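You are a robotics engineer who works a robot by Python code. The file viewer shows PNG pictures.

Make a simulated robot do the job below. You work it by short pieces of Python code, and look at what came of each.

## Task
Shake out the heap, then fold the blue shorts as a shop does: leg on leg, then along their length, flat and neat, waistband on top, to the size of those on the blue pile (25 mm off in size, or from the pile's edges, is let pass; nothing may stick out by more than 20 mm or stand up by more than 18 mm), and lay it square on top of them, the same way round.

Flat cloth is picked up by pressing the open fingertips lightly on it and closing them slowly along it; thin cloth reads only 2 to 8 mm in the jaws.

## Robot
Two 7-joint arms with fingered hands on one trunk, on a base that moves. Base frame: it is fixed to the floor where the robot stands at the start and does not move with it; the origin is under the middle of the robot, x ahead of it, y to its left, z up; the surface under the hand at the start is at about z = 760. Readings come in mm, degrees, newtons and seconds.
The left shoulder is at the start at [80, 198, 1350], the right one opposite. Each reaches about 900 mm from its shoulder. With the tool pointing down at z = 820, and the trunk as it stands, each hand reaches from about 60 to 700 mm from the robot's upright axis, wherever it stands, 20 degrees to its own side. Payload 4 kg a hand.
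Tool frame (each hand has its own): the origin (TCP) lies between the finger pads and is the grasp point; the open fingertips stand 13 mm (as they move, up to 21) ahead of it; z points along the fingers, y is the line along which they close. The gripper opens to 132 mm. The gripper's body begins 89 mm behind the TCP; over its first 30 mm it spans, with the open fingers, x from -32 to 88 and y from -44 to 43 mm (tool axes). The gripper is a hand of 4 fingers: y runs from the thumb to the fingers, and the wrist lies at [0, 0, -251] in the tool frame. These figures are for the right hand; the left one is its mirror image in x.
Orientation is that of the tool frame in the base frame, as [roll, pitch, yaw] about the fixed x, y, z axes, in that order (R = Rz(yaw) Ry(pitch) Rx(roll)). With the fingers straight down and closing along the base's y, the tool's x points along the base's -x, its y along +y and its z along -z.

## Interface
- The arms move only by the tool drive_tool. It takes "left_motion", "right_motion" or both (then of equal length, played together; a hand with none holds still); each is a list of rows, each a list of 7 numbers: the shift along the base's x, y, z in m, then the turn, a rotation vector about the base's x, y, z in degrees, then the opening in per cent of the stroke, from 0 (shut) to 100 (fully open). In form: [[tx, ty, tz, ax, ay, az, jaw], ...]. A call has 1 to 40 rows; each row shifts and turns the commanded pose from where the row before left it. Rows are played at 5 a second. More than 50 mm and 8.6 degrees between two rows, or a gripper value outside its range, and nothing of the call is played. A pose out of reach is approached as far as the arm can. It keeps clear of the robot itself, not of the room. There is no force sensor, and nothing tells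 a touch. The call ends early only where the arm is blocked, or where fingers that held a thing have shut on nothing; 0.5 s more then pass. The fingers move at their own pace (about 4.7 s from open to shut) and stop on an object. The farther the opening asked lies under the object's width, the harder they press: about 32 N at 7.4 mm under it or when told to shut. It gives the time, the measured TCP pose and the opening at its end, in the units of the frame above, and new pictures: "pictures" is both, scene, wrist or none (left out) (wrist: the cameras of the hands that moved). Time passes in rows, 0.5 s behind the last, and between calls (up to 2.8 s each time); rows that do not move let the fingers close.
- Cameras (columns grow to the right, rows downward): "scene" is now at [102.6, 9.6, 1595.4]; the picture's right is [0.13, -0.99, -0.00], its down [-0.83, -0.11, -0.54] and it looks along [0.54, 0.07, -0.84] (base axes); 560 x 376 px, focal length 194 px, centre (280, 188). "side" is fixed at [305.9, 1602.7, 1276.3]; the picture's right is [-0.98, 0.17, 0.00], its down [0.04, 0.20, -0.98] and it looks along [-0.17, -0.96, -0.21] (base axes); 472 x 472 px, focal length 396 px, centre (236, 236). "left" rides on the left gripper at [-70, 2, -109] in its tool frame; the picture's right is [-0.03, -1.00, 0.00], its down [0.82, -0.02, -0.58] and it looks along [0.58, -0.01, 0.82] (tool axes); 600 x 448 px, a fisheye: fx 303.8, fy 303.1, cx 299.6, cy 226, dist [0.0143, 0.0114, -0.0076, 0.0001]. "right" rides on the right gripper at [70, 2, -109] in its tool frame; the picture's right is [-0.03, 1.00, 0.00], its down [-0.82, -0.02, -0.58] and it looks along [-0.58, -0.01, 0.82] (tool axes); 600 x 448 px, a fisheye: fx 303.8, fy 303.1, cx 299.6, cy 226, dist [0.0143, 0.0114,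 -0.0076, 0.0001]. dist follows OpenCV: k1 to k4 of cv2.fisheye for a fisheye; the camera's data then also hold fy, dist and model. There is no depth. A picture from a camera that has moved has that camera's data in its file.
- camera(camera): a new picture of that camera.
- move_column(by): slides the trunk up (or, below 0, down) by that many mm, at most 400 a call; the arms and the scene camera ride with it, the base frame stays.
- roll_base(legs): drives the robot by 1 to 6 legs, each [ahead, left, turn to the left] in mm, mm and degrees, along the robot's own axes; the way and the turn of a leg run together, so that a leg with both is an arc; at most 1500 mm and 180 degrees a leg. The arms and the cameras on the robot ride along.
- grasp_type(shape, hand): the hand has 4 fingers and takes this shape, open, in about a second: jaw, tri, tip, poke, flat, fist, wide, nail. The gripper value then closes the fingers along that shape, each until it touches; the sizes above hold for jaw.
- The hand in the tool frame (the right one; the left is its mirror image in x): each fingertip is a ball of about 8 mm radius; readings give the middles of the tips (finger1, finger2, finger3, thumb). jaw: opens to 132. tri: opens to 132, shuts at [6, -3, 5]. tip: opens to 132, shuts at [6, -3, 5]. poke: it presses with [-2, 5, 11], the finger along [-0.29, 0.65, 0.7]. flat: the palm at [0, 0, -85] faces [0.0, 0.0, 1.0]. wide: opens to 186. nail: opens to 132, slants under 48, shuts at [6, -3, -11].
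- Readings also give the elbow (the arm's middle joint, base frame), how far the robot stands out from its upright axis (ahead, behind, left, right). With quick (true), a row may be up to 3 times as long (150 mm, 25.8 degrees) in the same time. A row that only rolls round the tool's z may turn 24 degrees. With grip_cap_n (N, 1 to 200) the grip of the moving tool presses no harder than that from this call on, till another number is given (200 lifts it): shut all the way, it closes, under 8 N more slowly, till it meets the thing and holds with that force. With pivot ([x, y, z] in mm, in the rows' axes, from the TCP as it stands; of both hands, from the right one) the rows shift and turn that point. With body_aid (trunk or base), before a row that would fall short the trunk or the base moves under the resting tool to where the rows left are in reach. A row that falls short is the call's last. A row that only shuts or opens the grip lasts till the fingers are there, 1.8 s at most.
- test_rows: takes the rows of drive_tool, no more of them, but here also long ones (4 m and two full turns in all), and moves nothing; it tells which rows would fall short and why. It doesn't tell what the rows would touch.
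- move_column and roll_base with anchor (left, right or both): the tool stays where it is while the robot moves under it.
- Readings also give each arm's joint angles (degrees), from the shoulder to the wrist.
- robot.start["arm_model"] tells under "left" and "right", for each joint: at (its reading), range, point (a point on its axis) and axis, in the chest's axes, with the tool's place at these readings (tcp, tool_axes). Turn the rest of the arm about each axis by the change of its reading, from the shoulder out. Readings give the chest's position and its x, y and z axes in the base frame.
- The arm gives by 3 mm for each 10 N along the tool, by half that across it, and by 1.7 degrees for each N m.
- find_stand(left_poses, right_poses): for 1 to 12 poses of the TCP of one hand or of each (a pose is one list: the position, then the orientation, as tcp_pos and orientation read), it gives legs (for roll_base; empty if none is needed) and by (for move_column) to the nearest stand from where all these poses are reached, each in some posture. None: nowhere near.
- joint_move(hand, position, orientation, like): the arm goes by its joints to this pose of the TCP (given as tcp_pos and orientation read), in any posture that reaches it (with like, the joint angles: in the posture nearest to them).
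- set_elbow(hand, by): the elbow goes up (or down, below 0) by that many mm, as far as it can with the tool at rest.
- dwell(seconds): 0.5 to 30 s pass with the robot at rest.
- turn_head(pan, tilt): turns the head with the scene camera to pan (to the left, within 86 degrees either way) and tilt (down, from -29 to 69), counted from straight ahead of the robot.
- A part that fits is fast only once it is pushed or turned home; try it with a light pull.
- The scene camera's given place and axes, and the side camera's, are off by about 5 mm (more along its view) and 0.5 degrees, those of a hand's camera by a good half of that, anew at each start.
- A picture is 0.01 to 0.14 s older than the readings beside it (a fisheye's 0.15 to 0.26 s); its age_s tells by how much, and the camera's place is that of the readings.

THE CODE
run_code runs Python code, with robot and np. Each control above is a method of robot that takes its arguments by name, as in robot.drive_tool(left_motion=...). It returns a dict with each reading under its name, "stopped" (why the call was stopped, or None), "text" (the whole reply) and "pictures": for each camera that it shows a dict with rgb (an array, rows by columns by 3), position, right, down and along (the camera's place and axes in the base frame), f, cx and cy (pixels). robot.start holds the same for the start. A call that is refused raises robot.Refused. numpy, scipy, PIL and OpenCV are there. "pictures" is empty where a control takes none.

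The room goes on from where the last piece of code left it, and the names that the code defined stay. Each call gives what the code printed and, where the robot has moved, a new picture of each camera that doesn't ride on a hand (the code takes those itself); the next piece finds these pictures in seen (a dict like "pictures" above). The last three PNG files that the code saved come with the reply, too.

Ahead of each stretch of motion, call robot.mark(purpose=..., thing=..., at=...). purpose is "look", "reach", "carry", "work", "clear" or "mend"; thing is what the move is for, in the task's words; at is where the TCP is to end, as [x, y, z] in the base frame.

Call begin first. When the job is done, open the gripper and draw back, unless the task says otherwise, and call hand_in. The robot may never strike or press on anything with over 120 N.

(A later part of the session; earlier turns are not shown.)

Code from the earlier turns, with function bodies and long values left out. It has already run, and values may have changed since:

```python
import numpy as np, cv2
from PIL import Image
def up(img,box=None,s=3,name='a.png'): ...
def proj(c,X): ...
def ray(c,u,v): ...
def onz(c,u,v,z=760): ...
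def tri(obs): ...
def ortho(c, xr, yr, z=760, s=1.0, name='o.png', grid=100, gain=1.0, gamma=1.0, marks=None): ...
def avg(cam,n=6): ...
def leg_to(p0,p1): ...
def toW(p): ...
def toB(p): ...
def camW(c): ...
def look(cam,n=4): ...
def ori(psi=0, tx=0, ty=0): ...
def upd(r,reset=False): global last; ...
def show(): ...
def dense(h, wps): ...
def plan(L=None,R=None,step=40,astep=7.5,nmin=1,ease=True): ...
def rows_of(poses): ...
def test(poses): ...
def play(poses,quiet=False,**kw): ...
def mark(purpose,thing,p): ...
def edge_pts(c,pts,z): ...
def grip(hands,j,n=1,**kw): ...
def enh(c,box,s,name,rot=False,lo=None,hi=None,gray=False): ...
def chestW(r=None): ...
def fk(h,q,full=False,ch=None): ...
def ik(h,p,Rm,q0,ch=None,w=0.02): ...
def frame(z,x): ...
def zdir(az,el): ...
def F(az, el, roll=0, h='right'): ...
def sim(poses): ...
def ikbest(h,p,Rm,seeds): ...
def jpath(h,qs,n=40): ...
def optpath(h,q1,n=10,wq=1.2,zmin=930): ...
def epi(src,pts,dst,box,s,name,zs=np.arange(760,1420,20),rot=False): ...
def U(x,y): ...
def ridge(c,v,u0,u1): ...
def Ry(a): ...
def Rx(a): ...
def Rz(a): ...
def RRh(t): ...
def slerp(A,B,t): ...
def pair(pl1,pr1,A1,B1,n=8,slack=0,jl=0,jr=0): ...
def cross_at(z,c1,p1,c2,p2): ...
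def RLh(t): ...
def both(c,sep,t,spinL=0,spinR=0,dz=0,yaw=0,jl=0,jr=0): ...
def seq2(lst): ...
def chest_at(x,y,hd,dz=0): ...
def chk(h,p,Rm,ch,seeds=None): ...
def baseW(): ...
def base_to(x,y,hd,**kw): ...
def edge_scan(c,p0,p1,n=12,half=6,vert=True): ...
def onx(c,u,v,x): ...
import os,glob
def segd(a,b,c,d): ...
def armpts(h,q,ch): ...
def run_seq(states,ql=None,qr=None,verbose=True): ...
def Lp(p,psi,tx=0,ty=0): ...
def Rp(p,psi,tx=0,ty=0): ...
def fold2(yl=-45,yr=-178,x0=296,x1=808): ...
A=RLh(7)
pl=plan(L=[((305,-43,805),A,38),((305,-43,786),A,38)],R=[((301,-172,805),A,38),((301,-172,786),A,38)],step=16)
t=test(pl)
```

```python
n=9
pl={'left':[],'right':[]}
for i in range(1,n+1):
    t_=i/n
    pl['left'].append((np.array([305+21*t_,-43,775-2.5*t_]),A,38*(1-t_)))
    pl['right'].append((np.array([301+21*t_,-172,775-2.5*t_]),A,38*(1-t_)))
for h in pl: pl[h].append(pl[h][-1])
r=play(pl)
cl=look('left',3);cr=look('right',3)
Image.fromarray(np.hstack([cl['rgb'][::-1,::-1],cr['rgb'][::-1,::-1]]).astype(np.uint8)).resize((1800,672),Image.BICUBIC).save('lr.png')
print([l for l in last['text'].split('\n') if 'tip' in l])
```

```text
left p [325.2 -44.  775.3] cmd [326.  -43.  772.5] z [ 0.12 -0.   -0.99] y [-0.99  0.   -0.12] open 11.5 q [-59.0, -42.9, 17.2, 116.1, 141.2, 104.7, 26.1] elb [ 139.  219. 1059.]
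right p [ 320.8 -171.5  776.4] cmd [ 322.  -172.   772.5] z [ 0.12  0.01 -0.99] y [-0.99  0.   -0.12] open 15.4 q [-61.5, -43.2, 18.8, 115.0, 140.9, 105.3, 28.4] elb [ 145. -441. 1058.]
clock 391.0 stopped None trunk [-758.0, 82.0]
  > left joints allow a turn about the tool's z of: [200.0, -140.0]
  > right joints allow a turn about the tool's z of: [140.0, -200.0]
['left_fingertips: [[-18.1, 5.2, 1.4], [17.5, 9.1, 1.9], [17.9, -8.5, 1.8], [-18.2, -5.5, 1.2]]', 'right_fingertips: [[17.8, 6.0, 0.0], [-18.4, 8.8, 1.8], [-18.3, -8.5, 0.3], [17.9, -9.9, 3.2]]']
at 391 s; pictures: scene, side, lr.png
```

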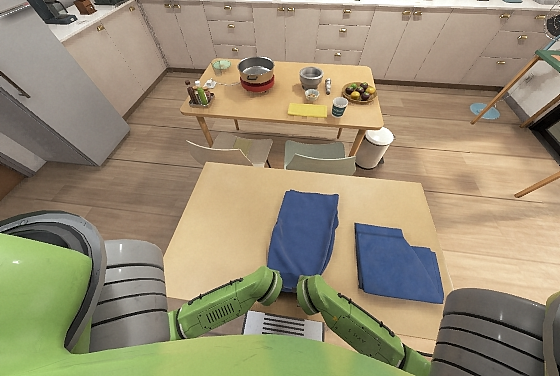

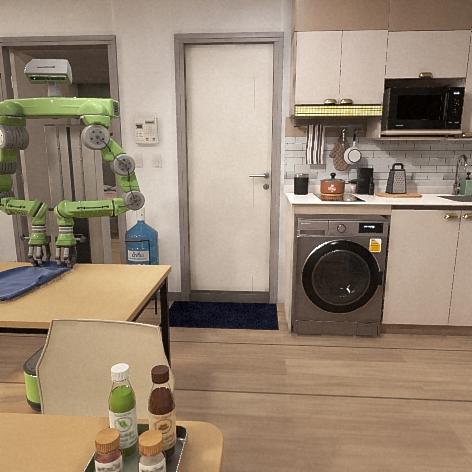

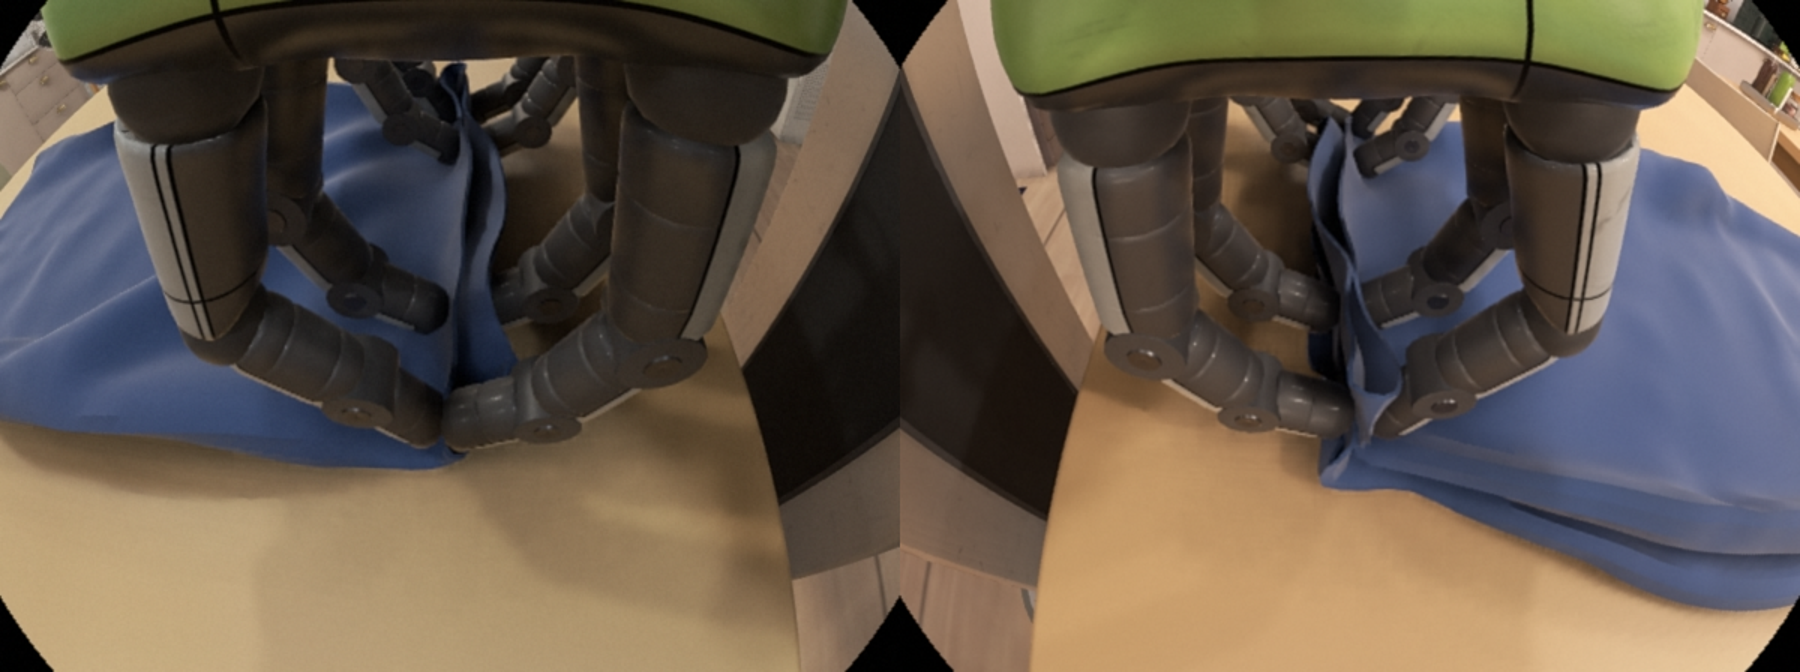

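```python
mark('work','blue shorts: fold along their length, waistband on top',(795,-172,790))
pl=plan(L=[((328,-43,795),RLh(4),0),((365,-43,845),RLh(0),0)],R=[((324,-172,795),RLh(4),0),((361,-172,845),RLh(0),0)],step=18)
t=test(pl)
if 'every row' in t['text']:
    r=play(pl)
    cl=look('left',4);cr=look('right',4)
    Image.fromarray(np.hstack([cl['rgb'][::-1,::-1],cr['rgb'][::-1,::-1]]).astype(np.uint8)).resize((1800,672),Image.BICUBIC).save('lr.png')
    enh(cr,(220,60,400,400),3.2,'r.png',rot=True)
    enh(cl,(220,60,400,400),3.2,'l.png',rot=True)
```

```text
6 rows: every row is in reach
left fingertips at the last pose, as now bent (base frame): [[763.0, -204.0, 843.0], [797.0, -216.0, 843.0], [801.0, -199.0, 843.0], [765.0, -193.0, 844.0]]
right fingertips at the last pose, as now bent (base frame): [[922.0, -248.0, 846.0], [886.0, -242.0, 845.0], [890.0, -226.0, 845.0], [926.0, -232.0, 843.0]]
left p [365.1 -43.9 845.8] cmd [365. -43. 845.] z [-0.  0. -1.] y [-1. -0.  0.] open 10.8 q [-41.5, -42.5, 32.5, 115.0, 130.9, 133.1, -7.5] elb [ 138.  157. 1053.]
right p [ 361.5 -172.4  845.9] cmd [ 361. -172.  845.] z [ 0.    0.01 -1.  ] y [-1.  0. -0.] open 14.7 q [-43.4, -43.2, 33.6, 114.3, 132.0, 131.8, -4.7] elb [ 140. -383. 1055.]
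clock 392.6 stopped None trunk [-758.0, 82.0]
  > left joints allow a turn about the tool's z of: [170.0, -180.0]
  > right joints allow a turn about the tool's z of: [180.0, -170.0]
at 393 s; pictures: scene, side, lr.png, r.png, l.png
```

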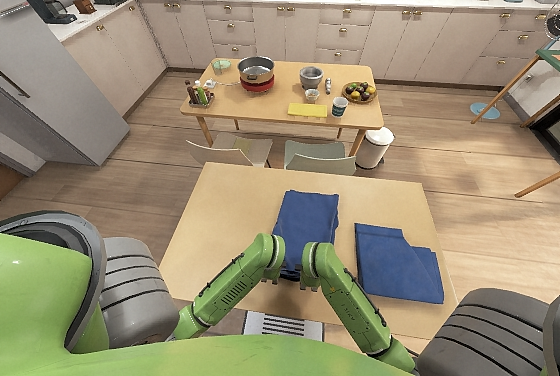

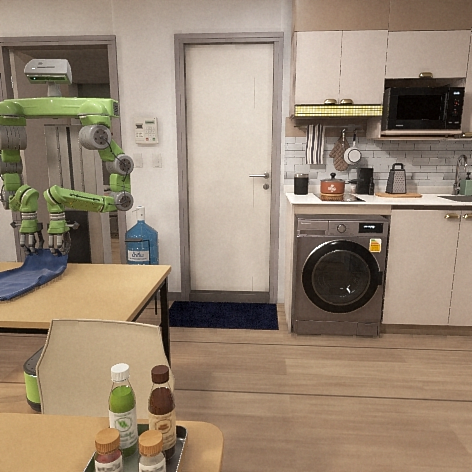

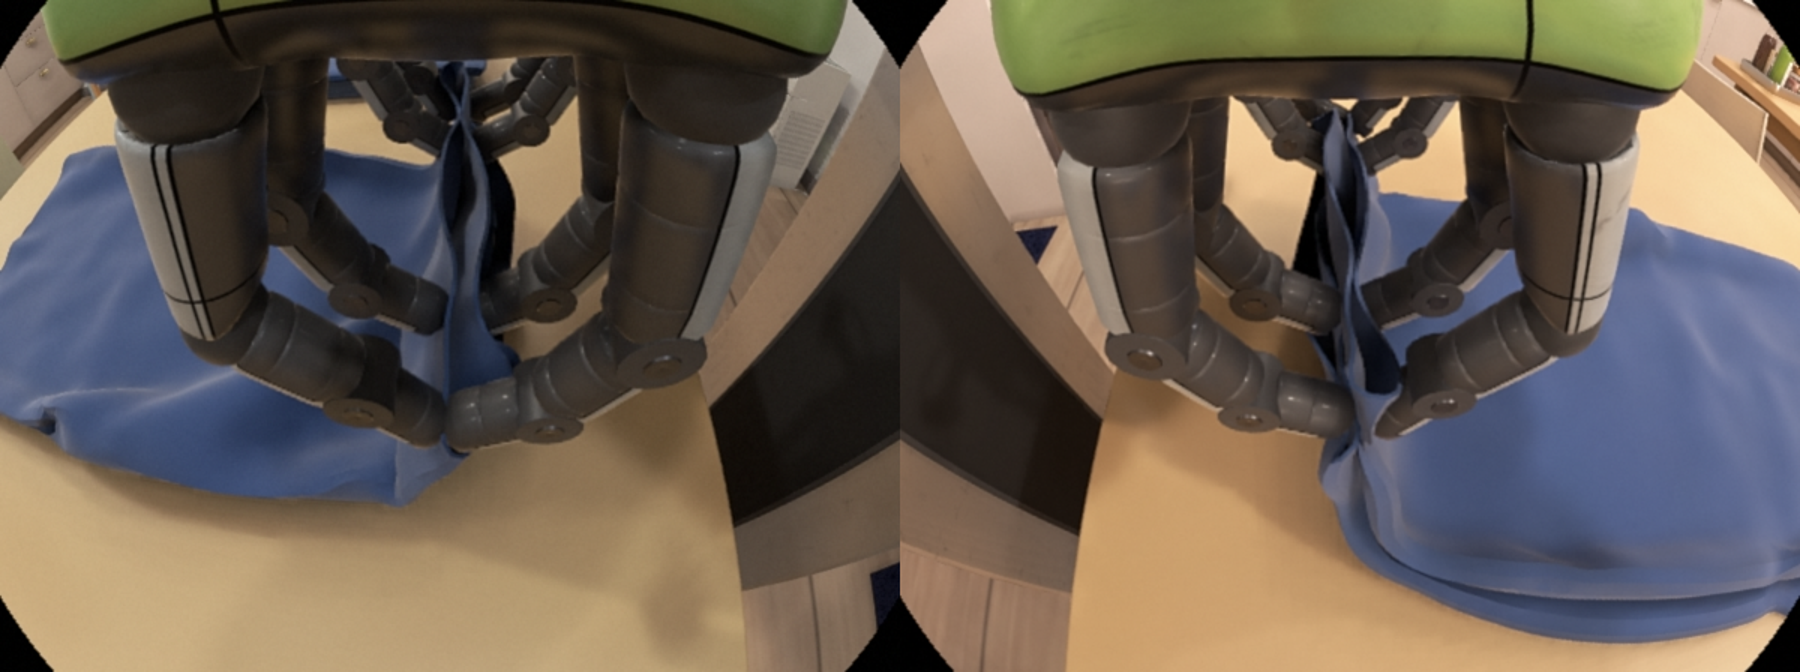

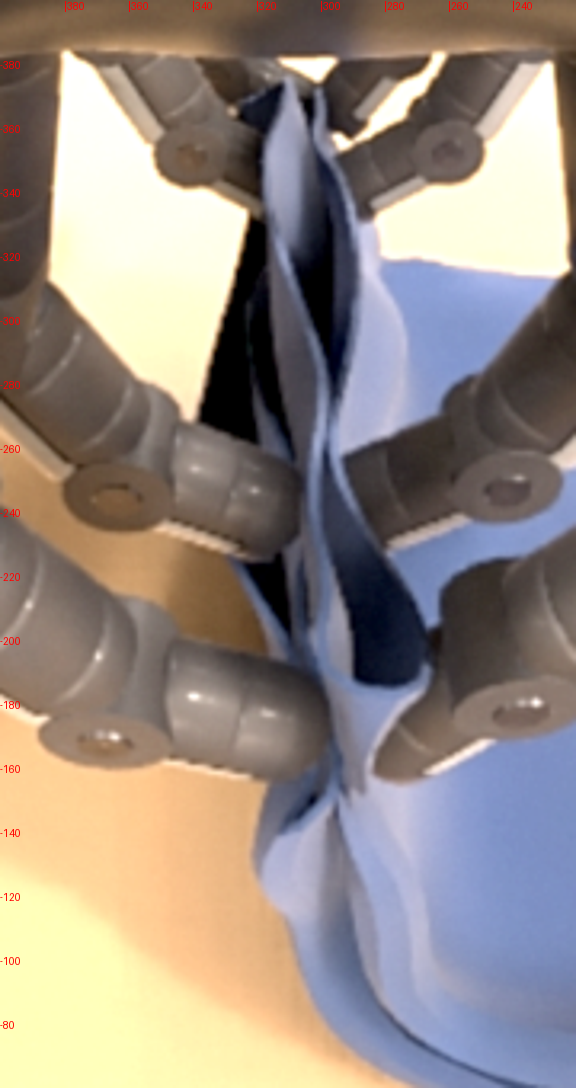

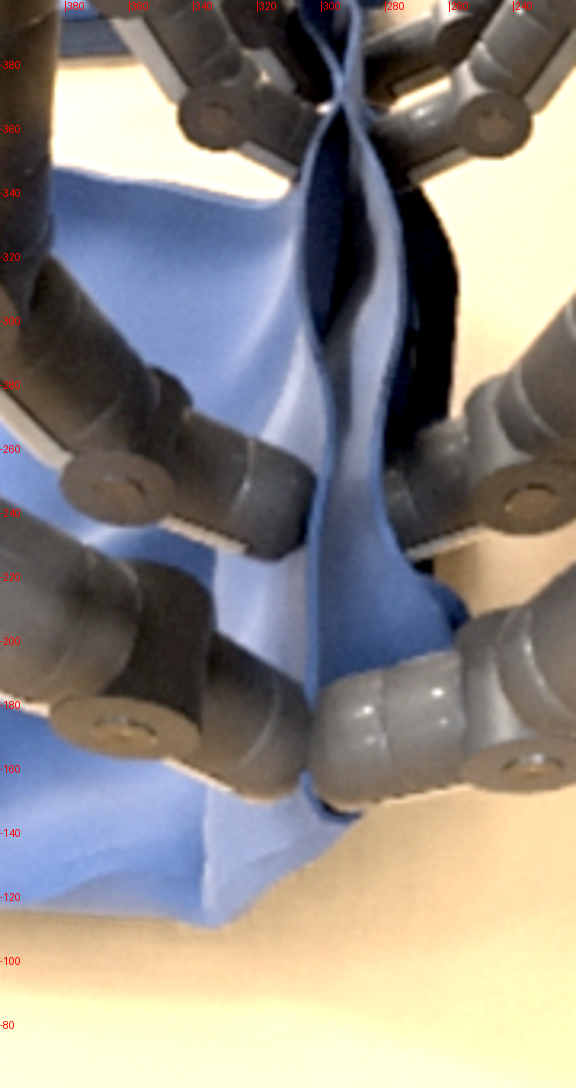

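```python
pts=[(440,912,0),(510,975,6),(560,1000,12),(615,980,14),(690,905,14),(752,838,14)]
pl=plan(L=[((x+2,-43,z),RLh(t),0) for x,z,t in pts],R=[((x-2,-172,z),RLh(t),0) for x,z,t in pts],step=24)
t=test(pl); sim(pl)
if 'every row' in t['text']:
    r=play(pl)
    s29=c=look('scene',4);l29=cl=look('left',4);r29=cr=look('right',4);cs=look('side',4)
    Image.fromarray(np.hstack([cl['rgb'][::-1,::-1],cr['rgb'][::-1,::-1]]).astype(np.uint8)).resize((1800,672),Image.BICUBIC).save('lr.png')
    ortho(c,(400,900),(-420,130),772,1.8,'o1.png',50,1.0)
    Image.fromarray(cs['rgb'][200:320,0:120].astype(np.uint8)).resize((840,840),Image.BICUBIC).save('s.png')
```

```text
23 rows: every row is in reach
left fingertips at the last pose, as now bent (base frame): [[855.0, 175.0, 835.0], [889.0, 163.0, 833.0], [893.0, 179.0, 838.0], [858.0, 185.0, 839.0]]
right fingertips at the last pose, as now bent (base frame): [[1014.0, 131.0, 836.0], [979.0, 138.0, 835.0], [983.0, 153.0, 839.0], [1018.0, 146.0, 838.0]]
left 3 [-32. -42.  51. 104. 119. 149. -29.] 0.0 elbow [ 175.  112. 1063.]
left 7 [-27. -40.  68.  91. 111. 156. -41.] 0.0 elbow [ 222.   84. 1090.]
left 11 [-23. -27.  67.  85. 113. 150. -42.] 0.0 elbow [ 272.   63. 1094.]
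left 15 [-19.  -9.  49.  78. 126. 133. -31.] 0.0 elbow [ 320.   51. 1078.]
left 19 [-16.   6.  34.  66. 139. 113. -21.] 0.0 elbow [ 363.   43. 1075.]
left 22 [-15.  17.  24.  56. 146. 100. -15.] 0.0 elbow [ 397.   37. 1084.]
right 3 [-34. -42.  52. 103. 120. 148. -26.] 0.0 elbow [ 176. -336. 1065.]
right 7 [-28. -40.  69.  90. 112. 155. -39.] 0.0 elbow [ 222. -306. 1092.]
right 11 [-25. -28.  68.  84. 113. 150. -40.] 0.0 elbow [ 270. -285. 1096.]
right 15 [-20. -10.  51.  77. 127. 132. -30.] 0.0 elbow [ 317. -272. 1080.]
right 19 [-18.   5.  35.  65. 139. 113. -20.] 0.0 elbow [ 361. -264. 1077.]
right 22 [-16.  16.  25.  55. 146.  99. -14.] 0.0 elbow [ 394. -258. 1085.]
left p [755.1 -43.6 838. ] cmd [754. -43. 838.] z [ 0.24 -0.   -0.97] y [-0.97 -0.   -0.24] open 10.8 q [-15.3, 15.5, 26.6, 53.4, 146.2, 98.5, -14.7] elb [ 396.   38. 1090.]
right p [ 750.7 -172.9  838. ] cmd [ 750. -172.  838.] z [ 0.24  0.   -0.97] y [-0.97  0.   -0.24] open 14.3 q [-16.0, 18.7, 17.7, 61.2, 145.0, 101.4, -15.3] elb [ 393. -259. 1079.]
clock 397.8 stopped None trunk [-758.0, 82.0]
  > left joints allow a turn about the tool's z of: [160.0, -190.0]
  > right joints allow a turn about the tool's z of: [180.0, -160.0]
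at 398 s; pictures: scene, side, lr.png, o1.png, s.png
```

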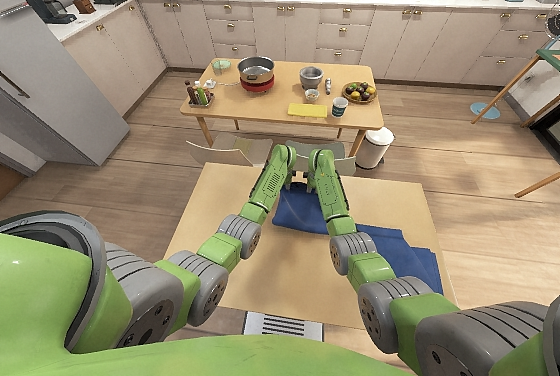

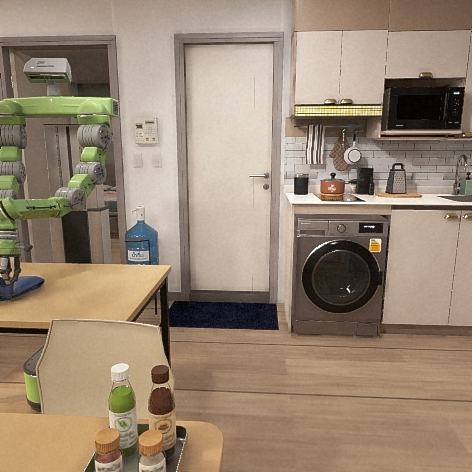

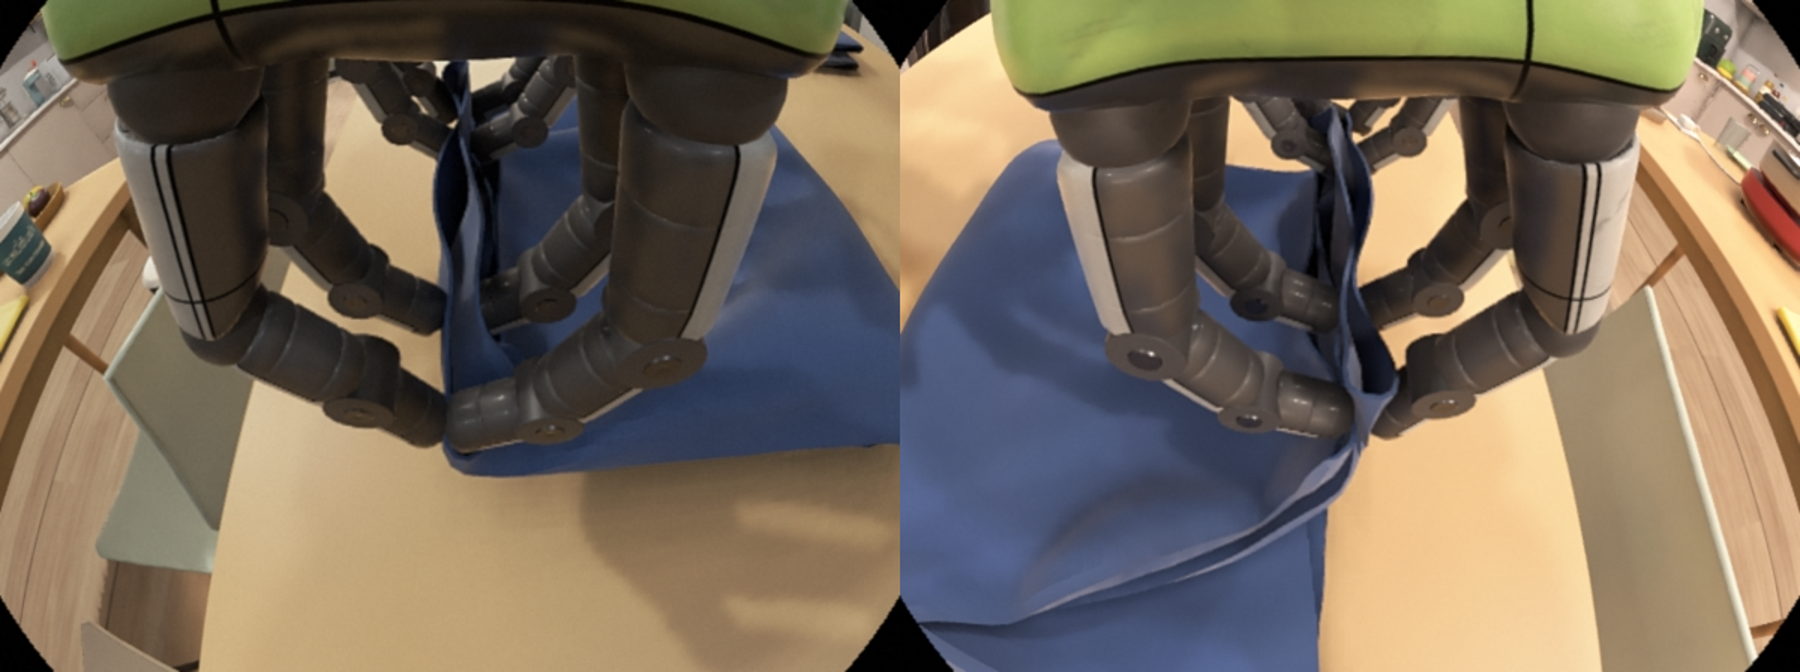

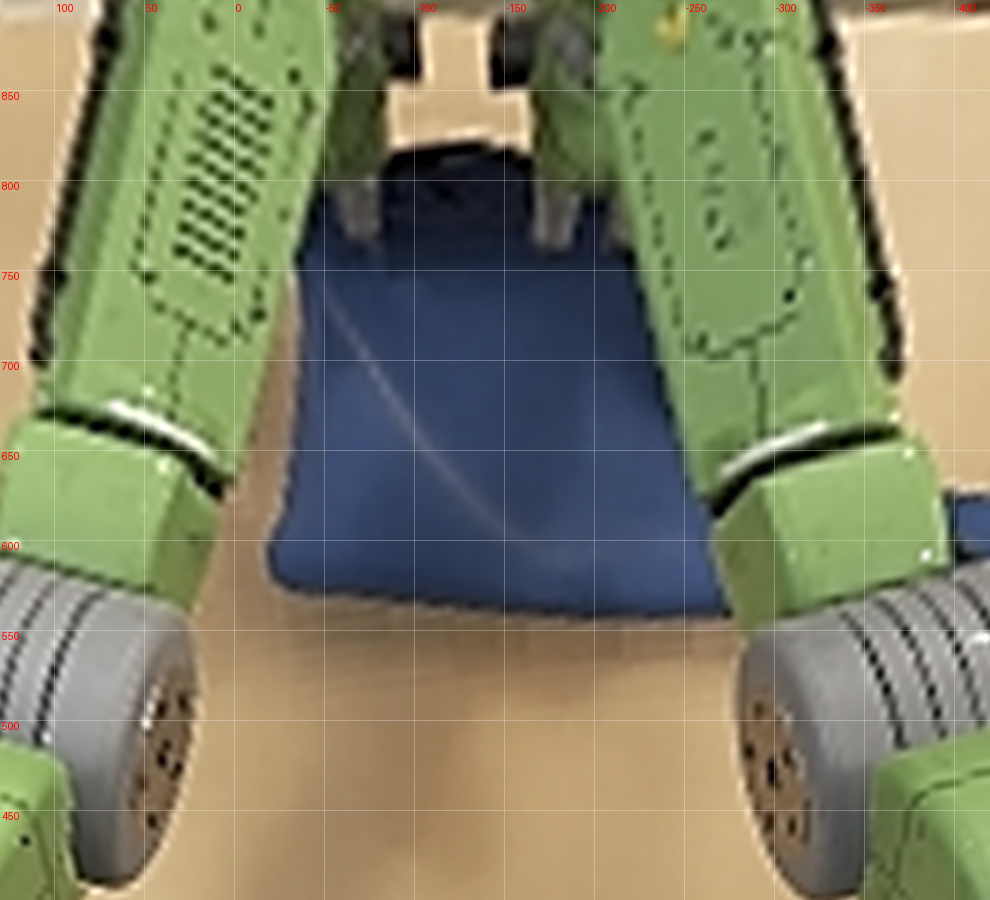

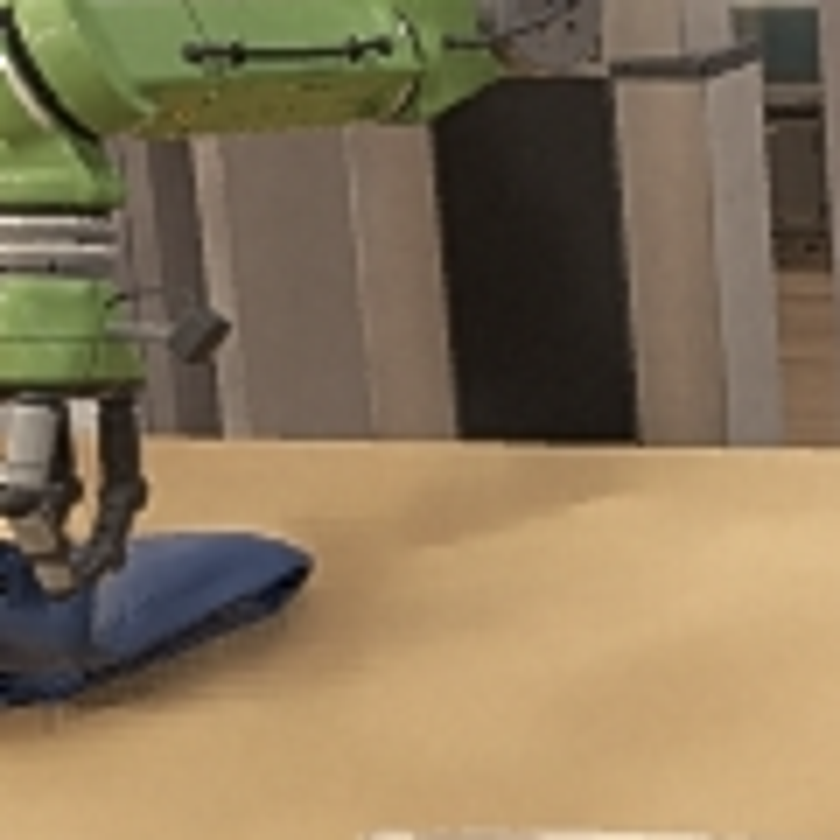

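```python
pts=[(775,810,13),(788,786,12)]
pl=plan(L=[((x,-43,z),RLh(t),0) for x,z,t in pts],R=[((x,-172,z),RLh(t),0) for x,z,t in pts],step=18)
t=test(pl)
if 'every row' in t['text']:
    r=play(pl)
    s30=c=look('scene',4);l30=cl=look('left',4);r30=cr=look('right',4);cs=look('side',4)
    Image.fromarray(np.hstack([cl['rgb'][::-1,::-1],cr['rgb'][::-1,::-1]]).astype(np.uint8)).resize((1800,672),Image.BICUBIC).save('lr.png')
    ortho(c,(400,900),(-420,130),772,1.8,'o1.png',50,1.0)
    ortho(cr,(500,880),(-330,-100),770,2.6,'o2.png',50,1.0)
```

```text
5 rows: every row is in reach
left fingertips at the last pose, as now bent (base frame): [[863.0, 208.0, 783.0], [897.0, 196.0, 782.0], [901.0, 212.0, 785.0], [866.0, 218.0, 787.0]]
right fingertips at the last pose, as now bent (base frame): [[1023.0, 167.0, 785.0], [988.0, 174.0, 783.0], [992.0, 189.0, 786.0], [1027.0, 183.0, 786.0]]
left p [789.5 -43.5 786. ] cmd [788. -43. 786.] z [ 0.21 -0.   -0.98] y [-0.98 -0.   -0.21] open 10.8 q [-14.0, 33.8, 10.9, 35.9, 153.7, 81.5, -8.4] elb [ 448.   29. 1119.]
right p [ 788.8 -172.4  786.9] cmd [ 788. -172.  786.] z [ 0.21  0.   -0.98] y [-0.98  0.   -0.21] open 14.3 q [-14.8, 36.4, 4.4, 41.0, 152.9, 83.1, -8.1] elb [ 447. -248. 1114.]
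clock 399.4 stopped None trunk [-762.0, 78.0]
  > left joints allow a turn about the tool's z of: [170.0, -180.0]
  > right joints allow a turn about the tool's z of: [180.0, -160.0]
at 399 s; pictures: scene, side, lr.png, o1.png, o2.png
```

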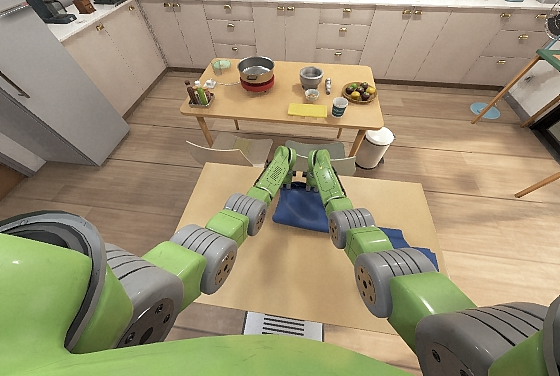

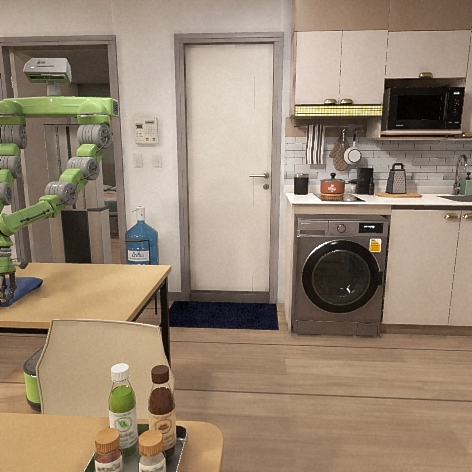

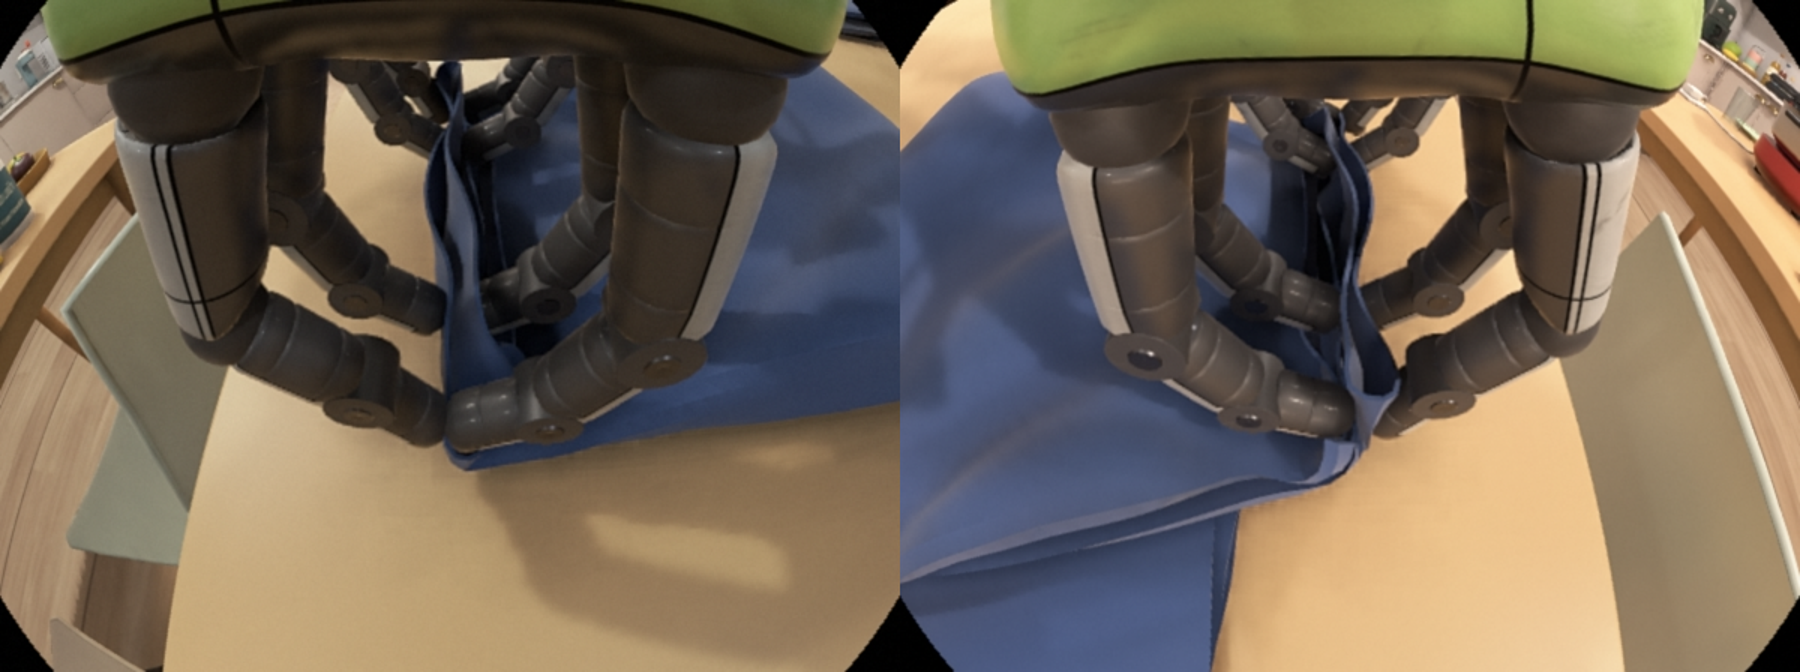

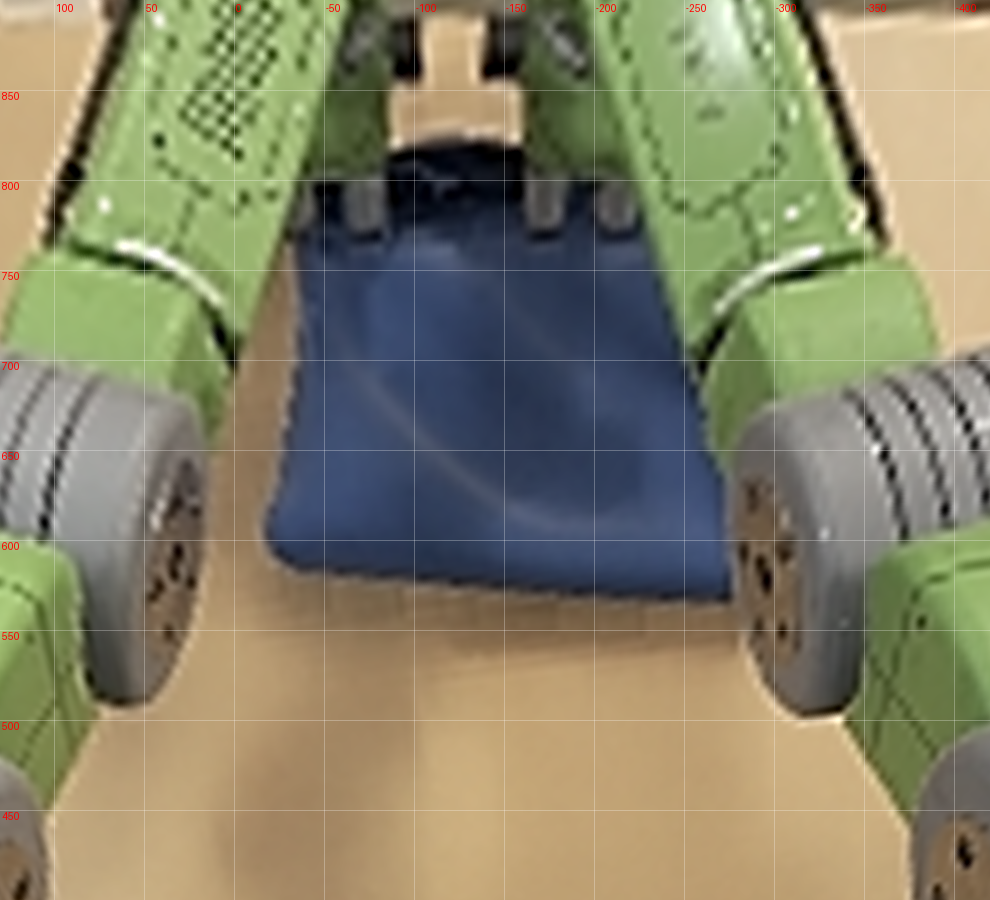

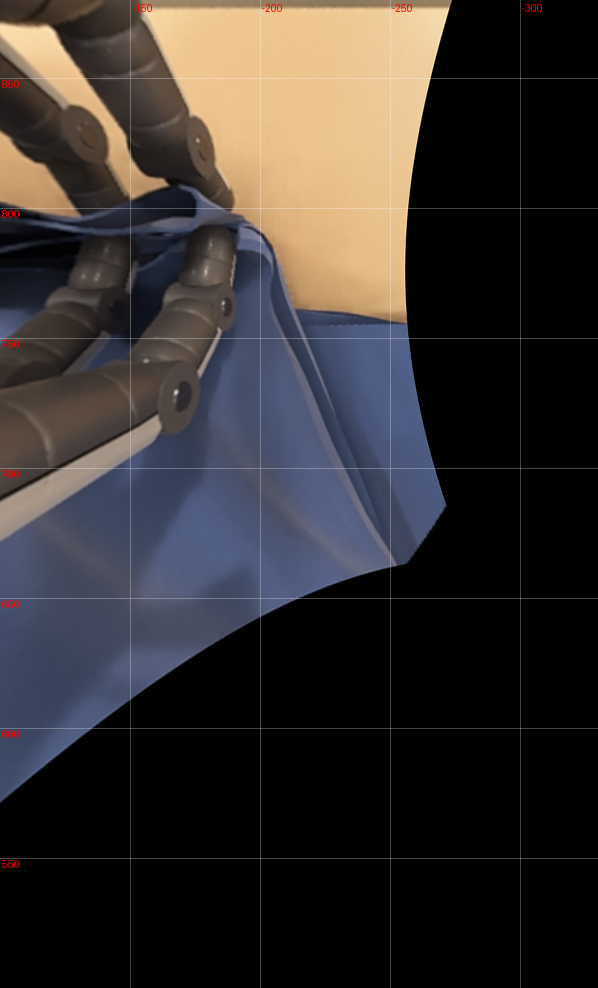

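```python
mark('clear','blue shorts, folded',(660,-200,900))
n=7; pl={'left':[],'right':[]}
for i in range(1,n+1):
    t_=i/n
    for h,y in (('left',-43),('right',-172)):
        pl[h].append((np.array([788+13*t_,y,786+6*t_]),RLh(12),8+28*t_))
t=test(pl)
if 'every row' in t['text']:
    r=play(pl,quiet=True)
    pl=plan(L=[((803,-43,830),RLh(12),38),((740,-25,890),RLh(6),38)],R=[((803,-172,830),RLh(12),38),((740,-215,890),RLh(6),38)],step=30)
    t=test(pl); r=play(pl)
    s31=c=look('scene',4);l31=cl=look('left',4);r31=cr=look('right',4);cs=look('side',4)
    Image.fromarray(np.hstack([cl['rgb'][::-1,::-1],cr['rgb'][::-1,::-1]]).astype(np.uint8)).resize((1800,672),Image.BICUBIC).save('lr.png')
    ortho(cl,(500,880),(-330,30),772,2.6,'o1.png',50,1.0,gamma=.8)
    ortho(cr,(500,880),(-330,30),772,2.6,'o2.png',50,1.0)
```

```text
7 rows: every row is in reach
left fingertips at the last pose, as now bent (base frame): [[866.0, 221.0, 790.0], [900.0, 208.0, 788.0], [904.0, 224.0, 792.0], [868.0, 231.0, 793.0]]
right fingertips at the last pose, as now bent (base frame): [[1026.0, 180.0, 792.0], [991.0, 187.0, 789.0], [994.0, 202.0, 793.0], [1030.0, 196.0, 792.0]]
6 rows: every row is in reach
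left fingertips at the last pose, as now bent (base frame): [[828.0, 139.0, 882.0], [863.0, 132.0, 882.0], [878.0, 192.0, 889.0], [842.0, 202.0, 889.0]]
right fingertips at the last pose, as now bent (base frame): [[1048.0, 87.0, 883.0], [1013.0, 95.0, 883.0], [1027.0, 155.0, 889.0], [1062.0, 147.0, 889.0]]
left p [740.1 -25.1 890.9] cmd [740. -25. 890.] z [ 0.1   0.   -0.99] y [-0.99 -0.   -0.1 ] open 49.7 q [-12.7, 15.6, 36.2, 50.3, 138.6, 118.5, -27.6] elb [ 412.   43. 1115.]
right p [ 739.5 -215.8  891.3] cmd [ 740. -215.  890.] z [ 0.1   0.   -0.99] y [-0.99 -0.   -0.1 ] open 49.7 q [-10.7, 17.9, 27.6, 59.2, 136.5, 122.6, -32.1] elb [ 412. -272. 1101.]
clock 403.9 stopped None trunk [-762.0, 78.0]
  > left joints allow a turn about the tool's z of: [150.0, -200.0]
  > right joints allow a turn about the tool's z of: [200.0, -140.0]
at 404 s; pictures: scene, side, lr.png, o1.png, o2.png
```

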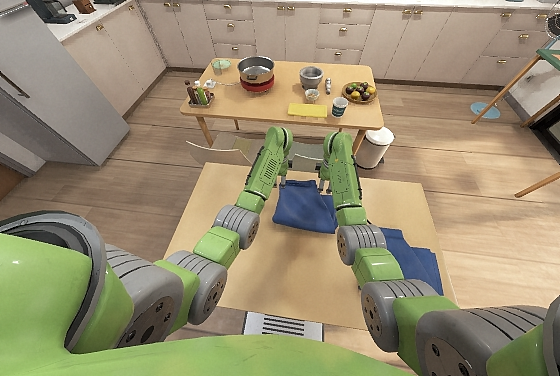

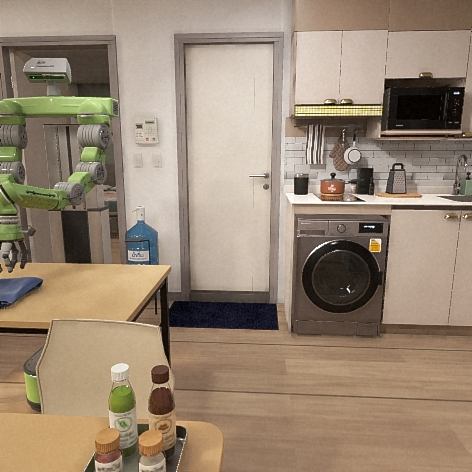

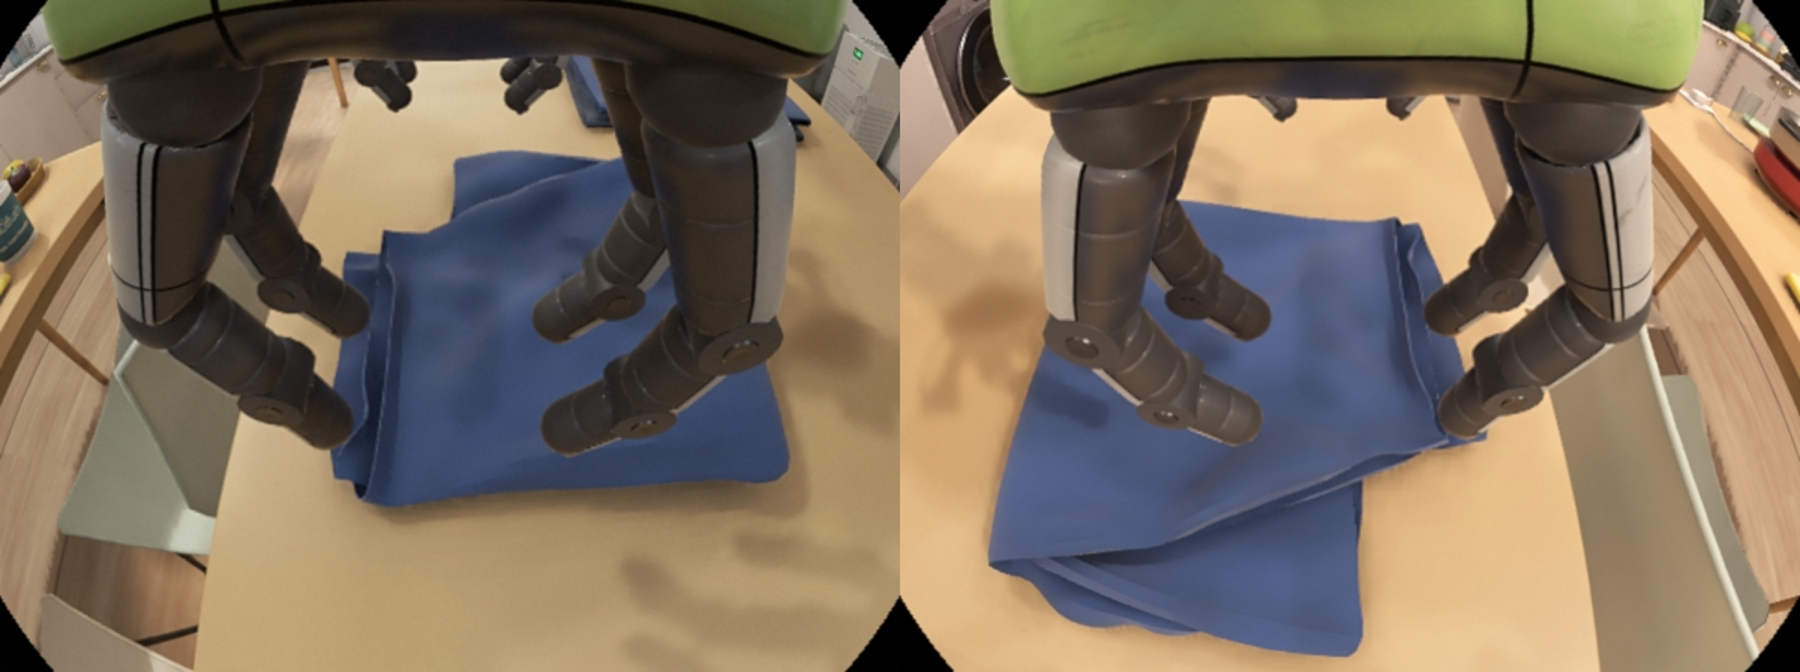

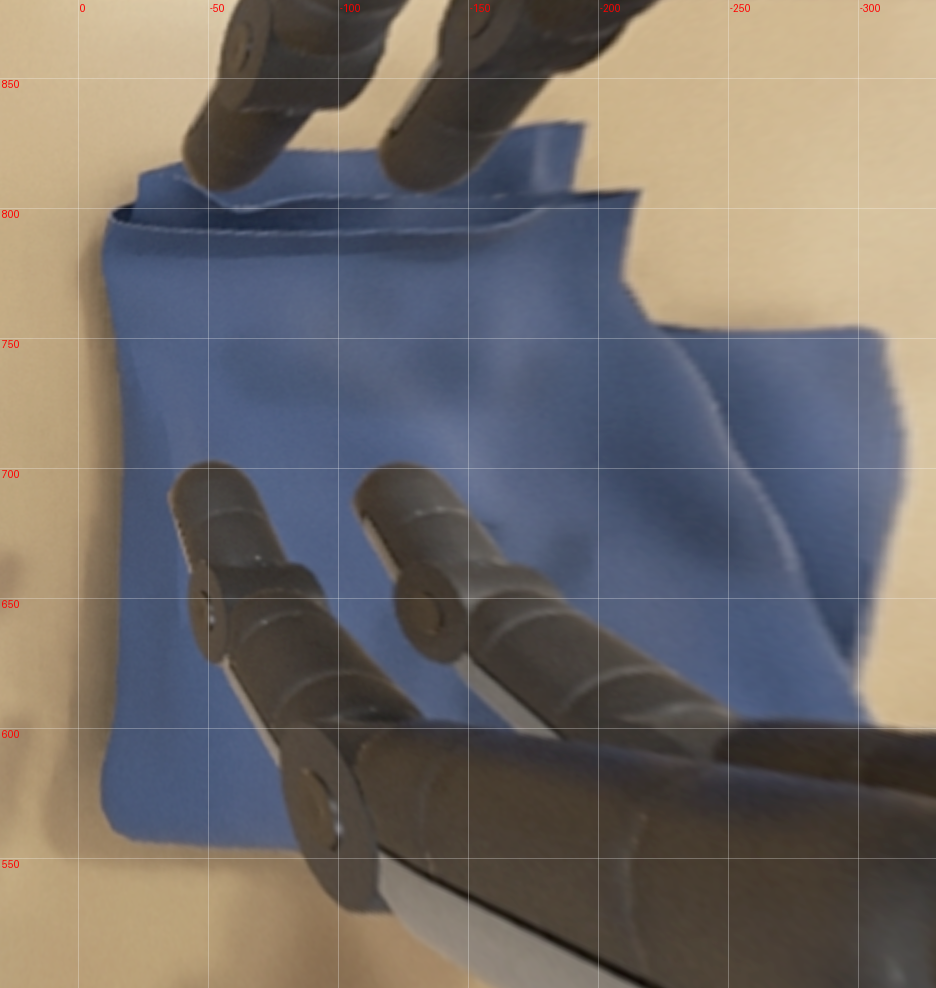

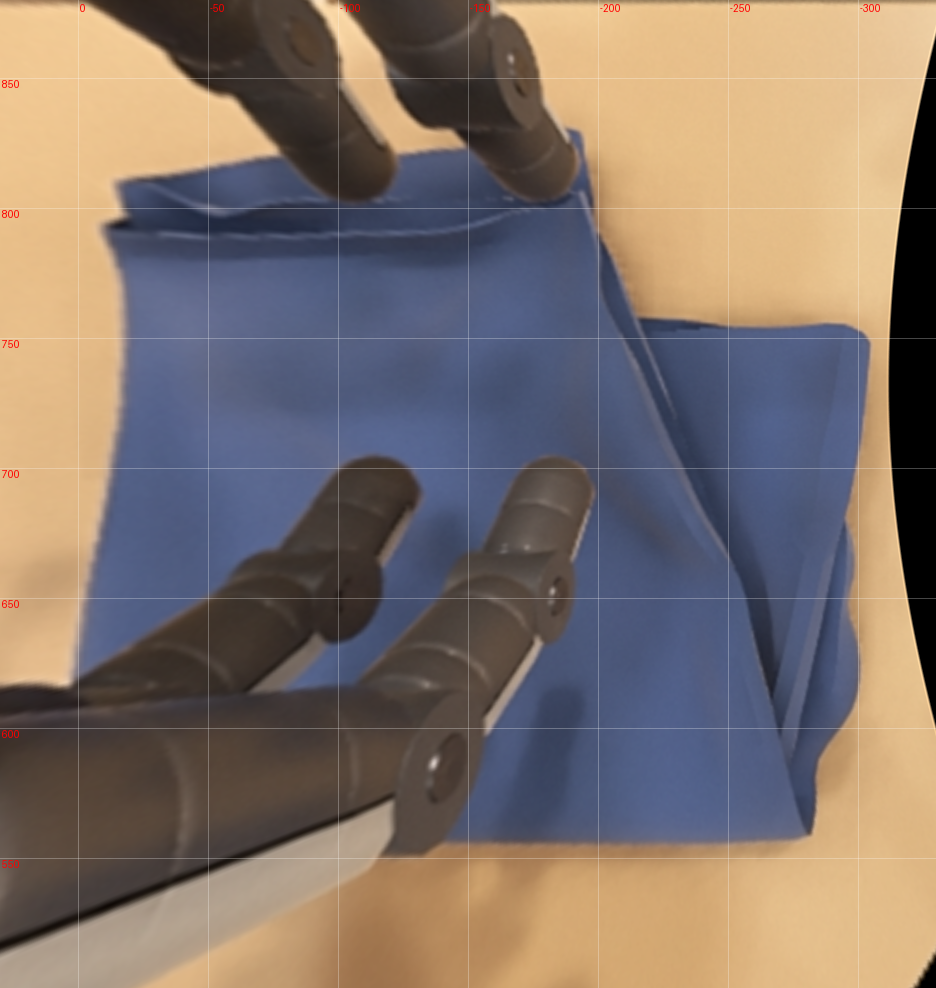

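```python
mark('reach','folded blue shorts, fold edge',(569,-238,780))
A=RLh(11)
pl=plan(L=[((620,-45,880),A,40),((569,-50,845),A,40)],R=[((620,-233,880),A,40),((569,-238,845),A,40)],step=32)
t=test(pl)
if 'every row' in t['text']:
    r=play(pl)
    s32=c=look('scene',4);l32=cl=look('left',5);r32=cr=look('right',5);d32=cs=look('side',4)
    Image.fromarray(np.hstack([cl['rgb'][::-1,::-1],cr['rgb'][::-1,::-1]]).astype(np.uint8)).resize((1800,672),Image.BICUBIC).save('lr.png')
    ortho(cl,(480,780),(-330,30),778,2.6,'o1.png',50,1.0,gamma=.8)
    ortho(cr,(480,780),(-330,30),778,2.6,'o2.png',50,1.0)
```

```text
7 rows: every row is in reach
left fingertips at the last pose, as now bent (base frame): [[812.0, -33.0, 835.0], [846.0, -41.0, 834.0], [862.0, 22.0, 847.0], [826.0, 30.0, 847.0]]
right fingertips at the last pose, as now bent (base frame): [[1029.0, -86.0, 835.0], [994.0, -78.0, 835.0], [1010.0, -15.0, 847.0], [1045.0, -23.0, 847.0]]
left p [567.8 -49.7 846.5] cmd [569. -50. 845.] z [ 0.18  0.   -0.98] y [-0.98 -0.   -0.18] open 51.4 q [-24.2, -23.0, 43.4, 84.0, 136.8, 116.2, -15.2] elb [ 242.   75. 1053.]
right p [ 568.  -238.7  846.1] cmd [ 569. -238.  845.] z [ 0.19  0.   -0.98] y [-0.98 -0.   -0.19] open 51.4 q [-13.0, -21.8, 33.6, 95.0, 137.6, 118.6, -27.7] elb [ 224. -307. 1039.]
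clock 406.3 stopped None trunk [-762.0, 78.0]
  > left joints allow a turn about the tool's z of: [160.0, -190.0]
  > right joints allow a turn about the tool's z of: [200.0, -150.0]
at 406 s; pictures: scene, side, lr.png, o1.png, o2.png
```

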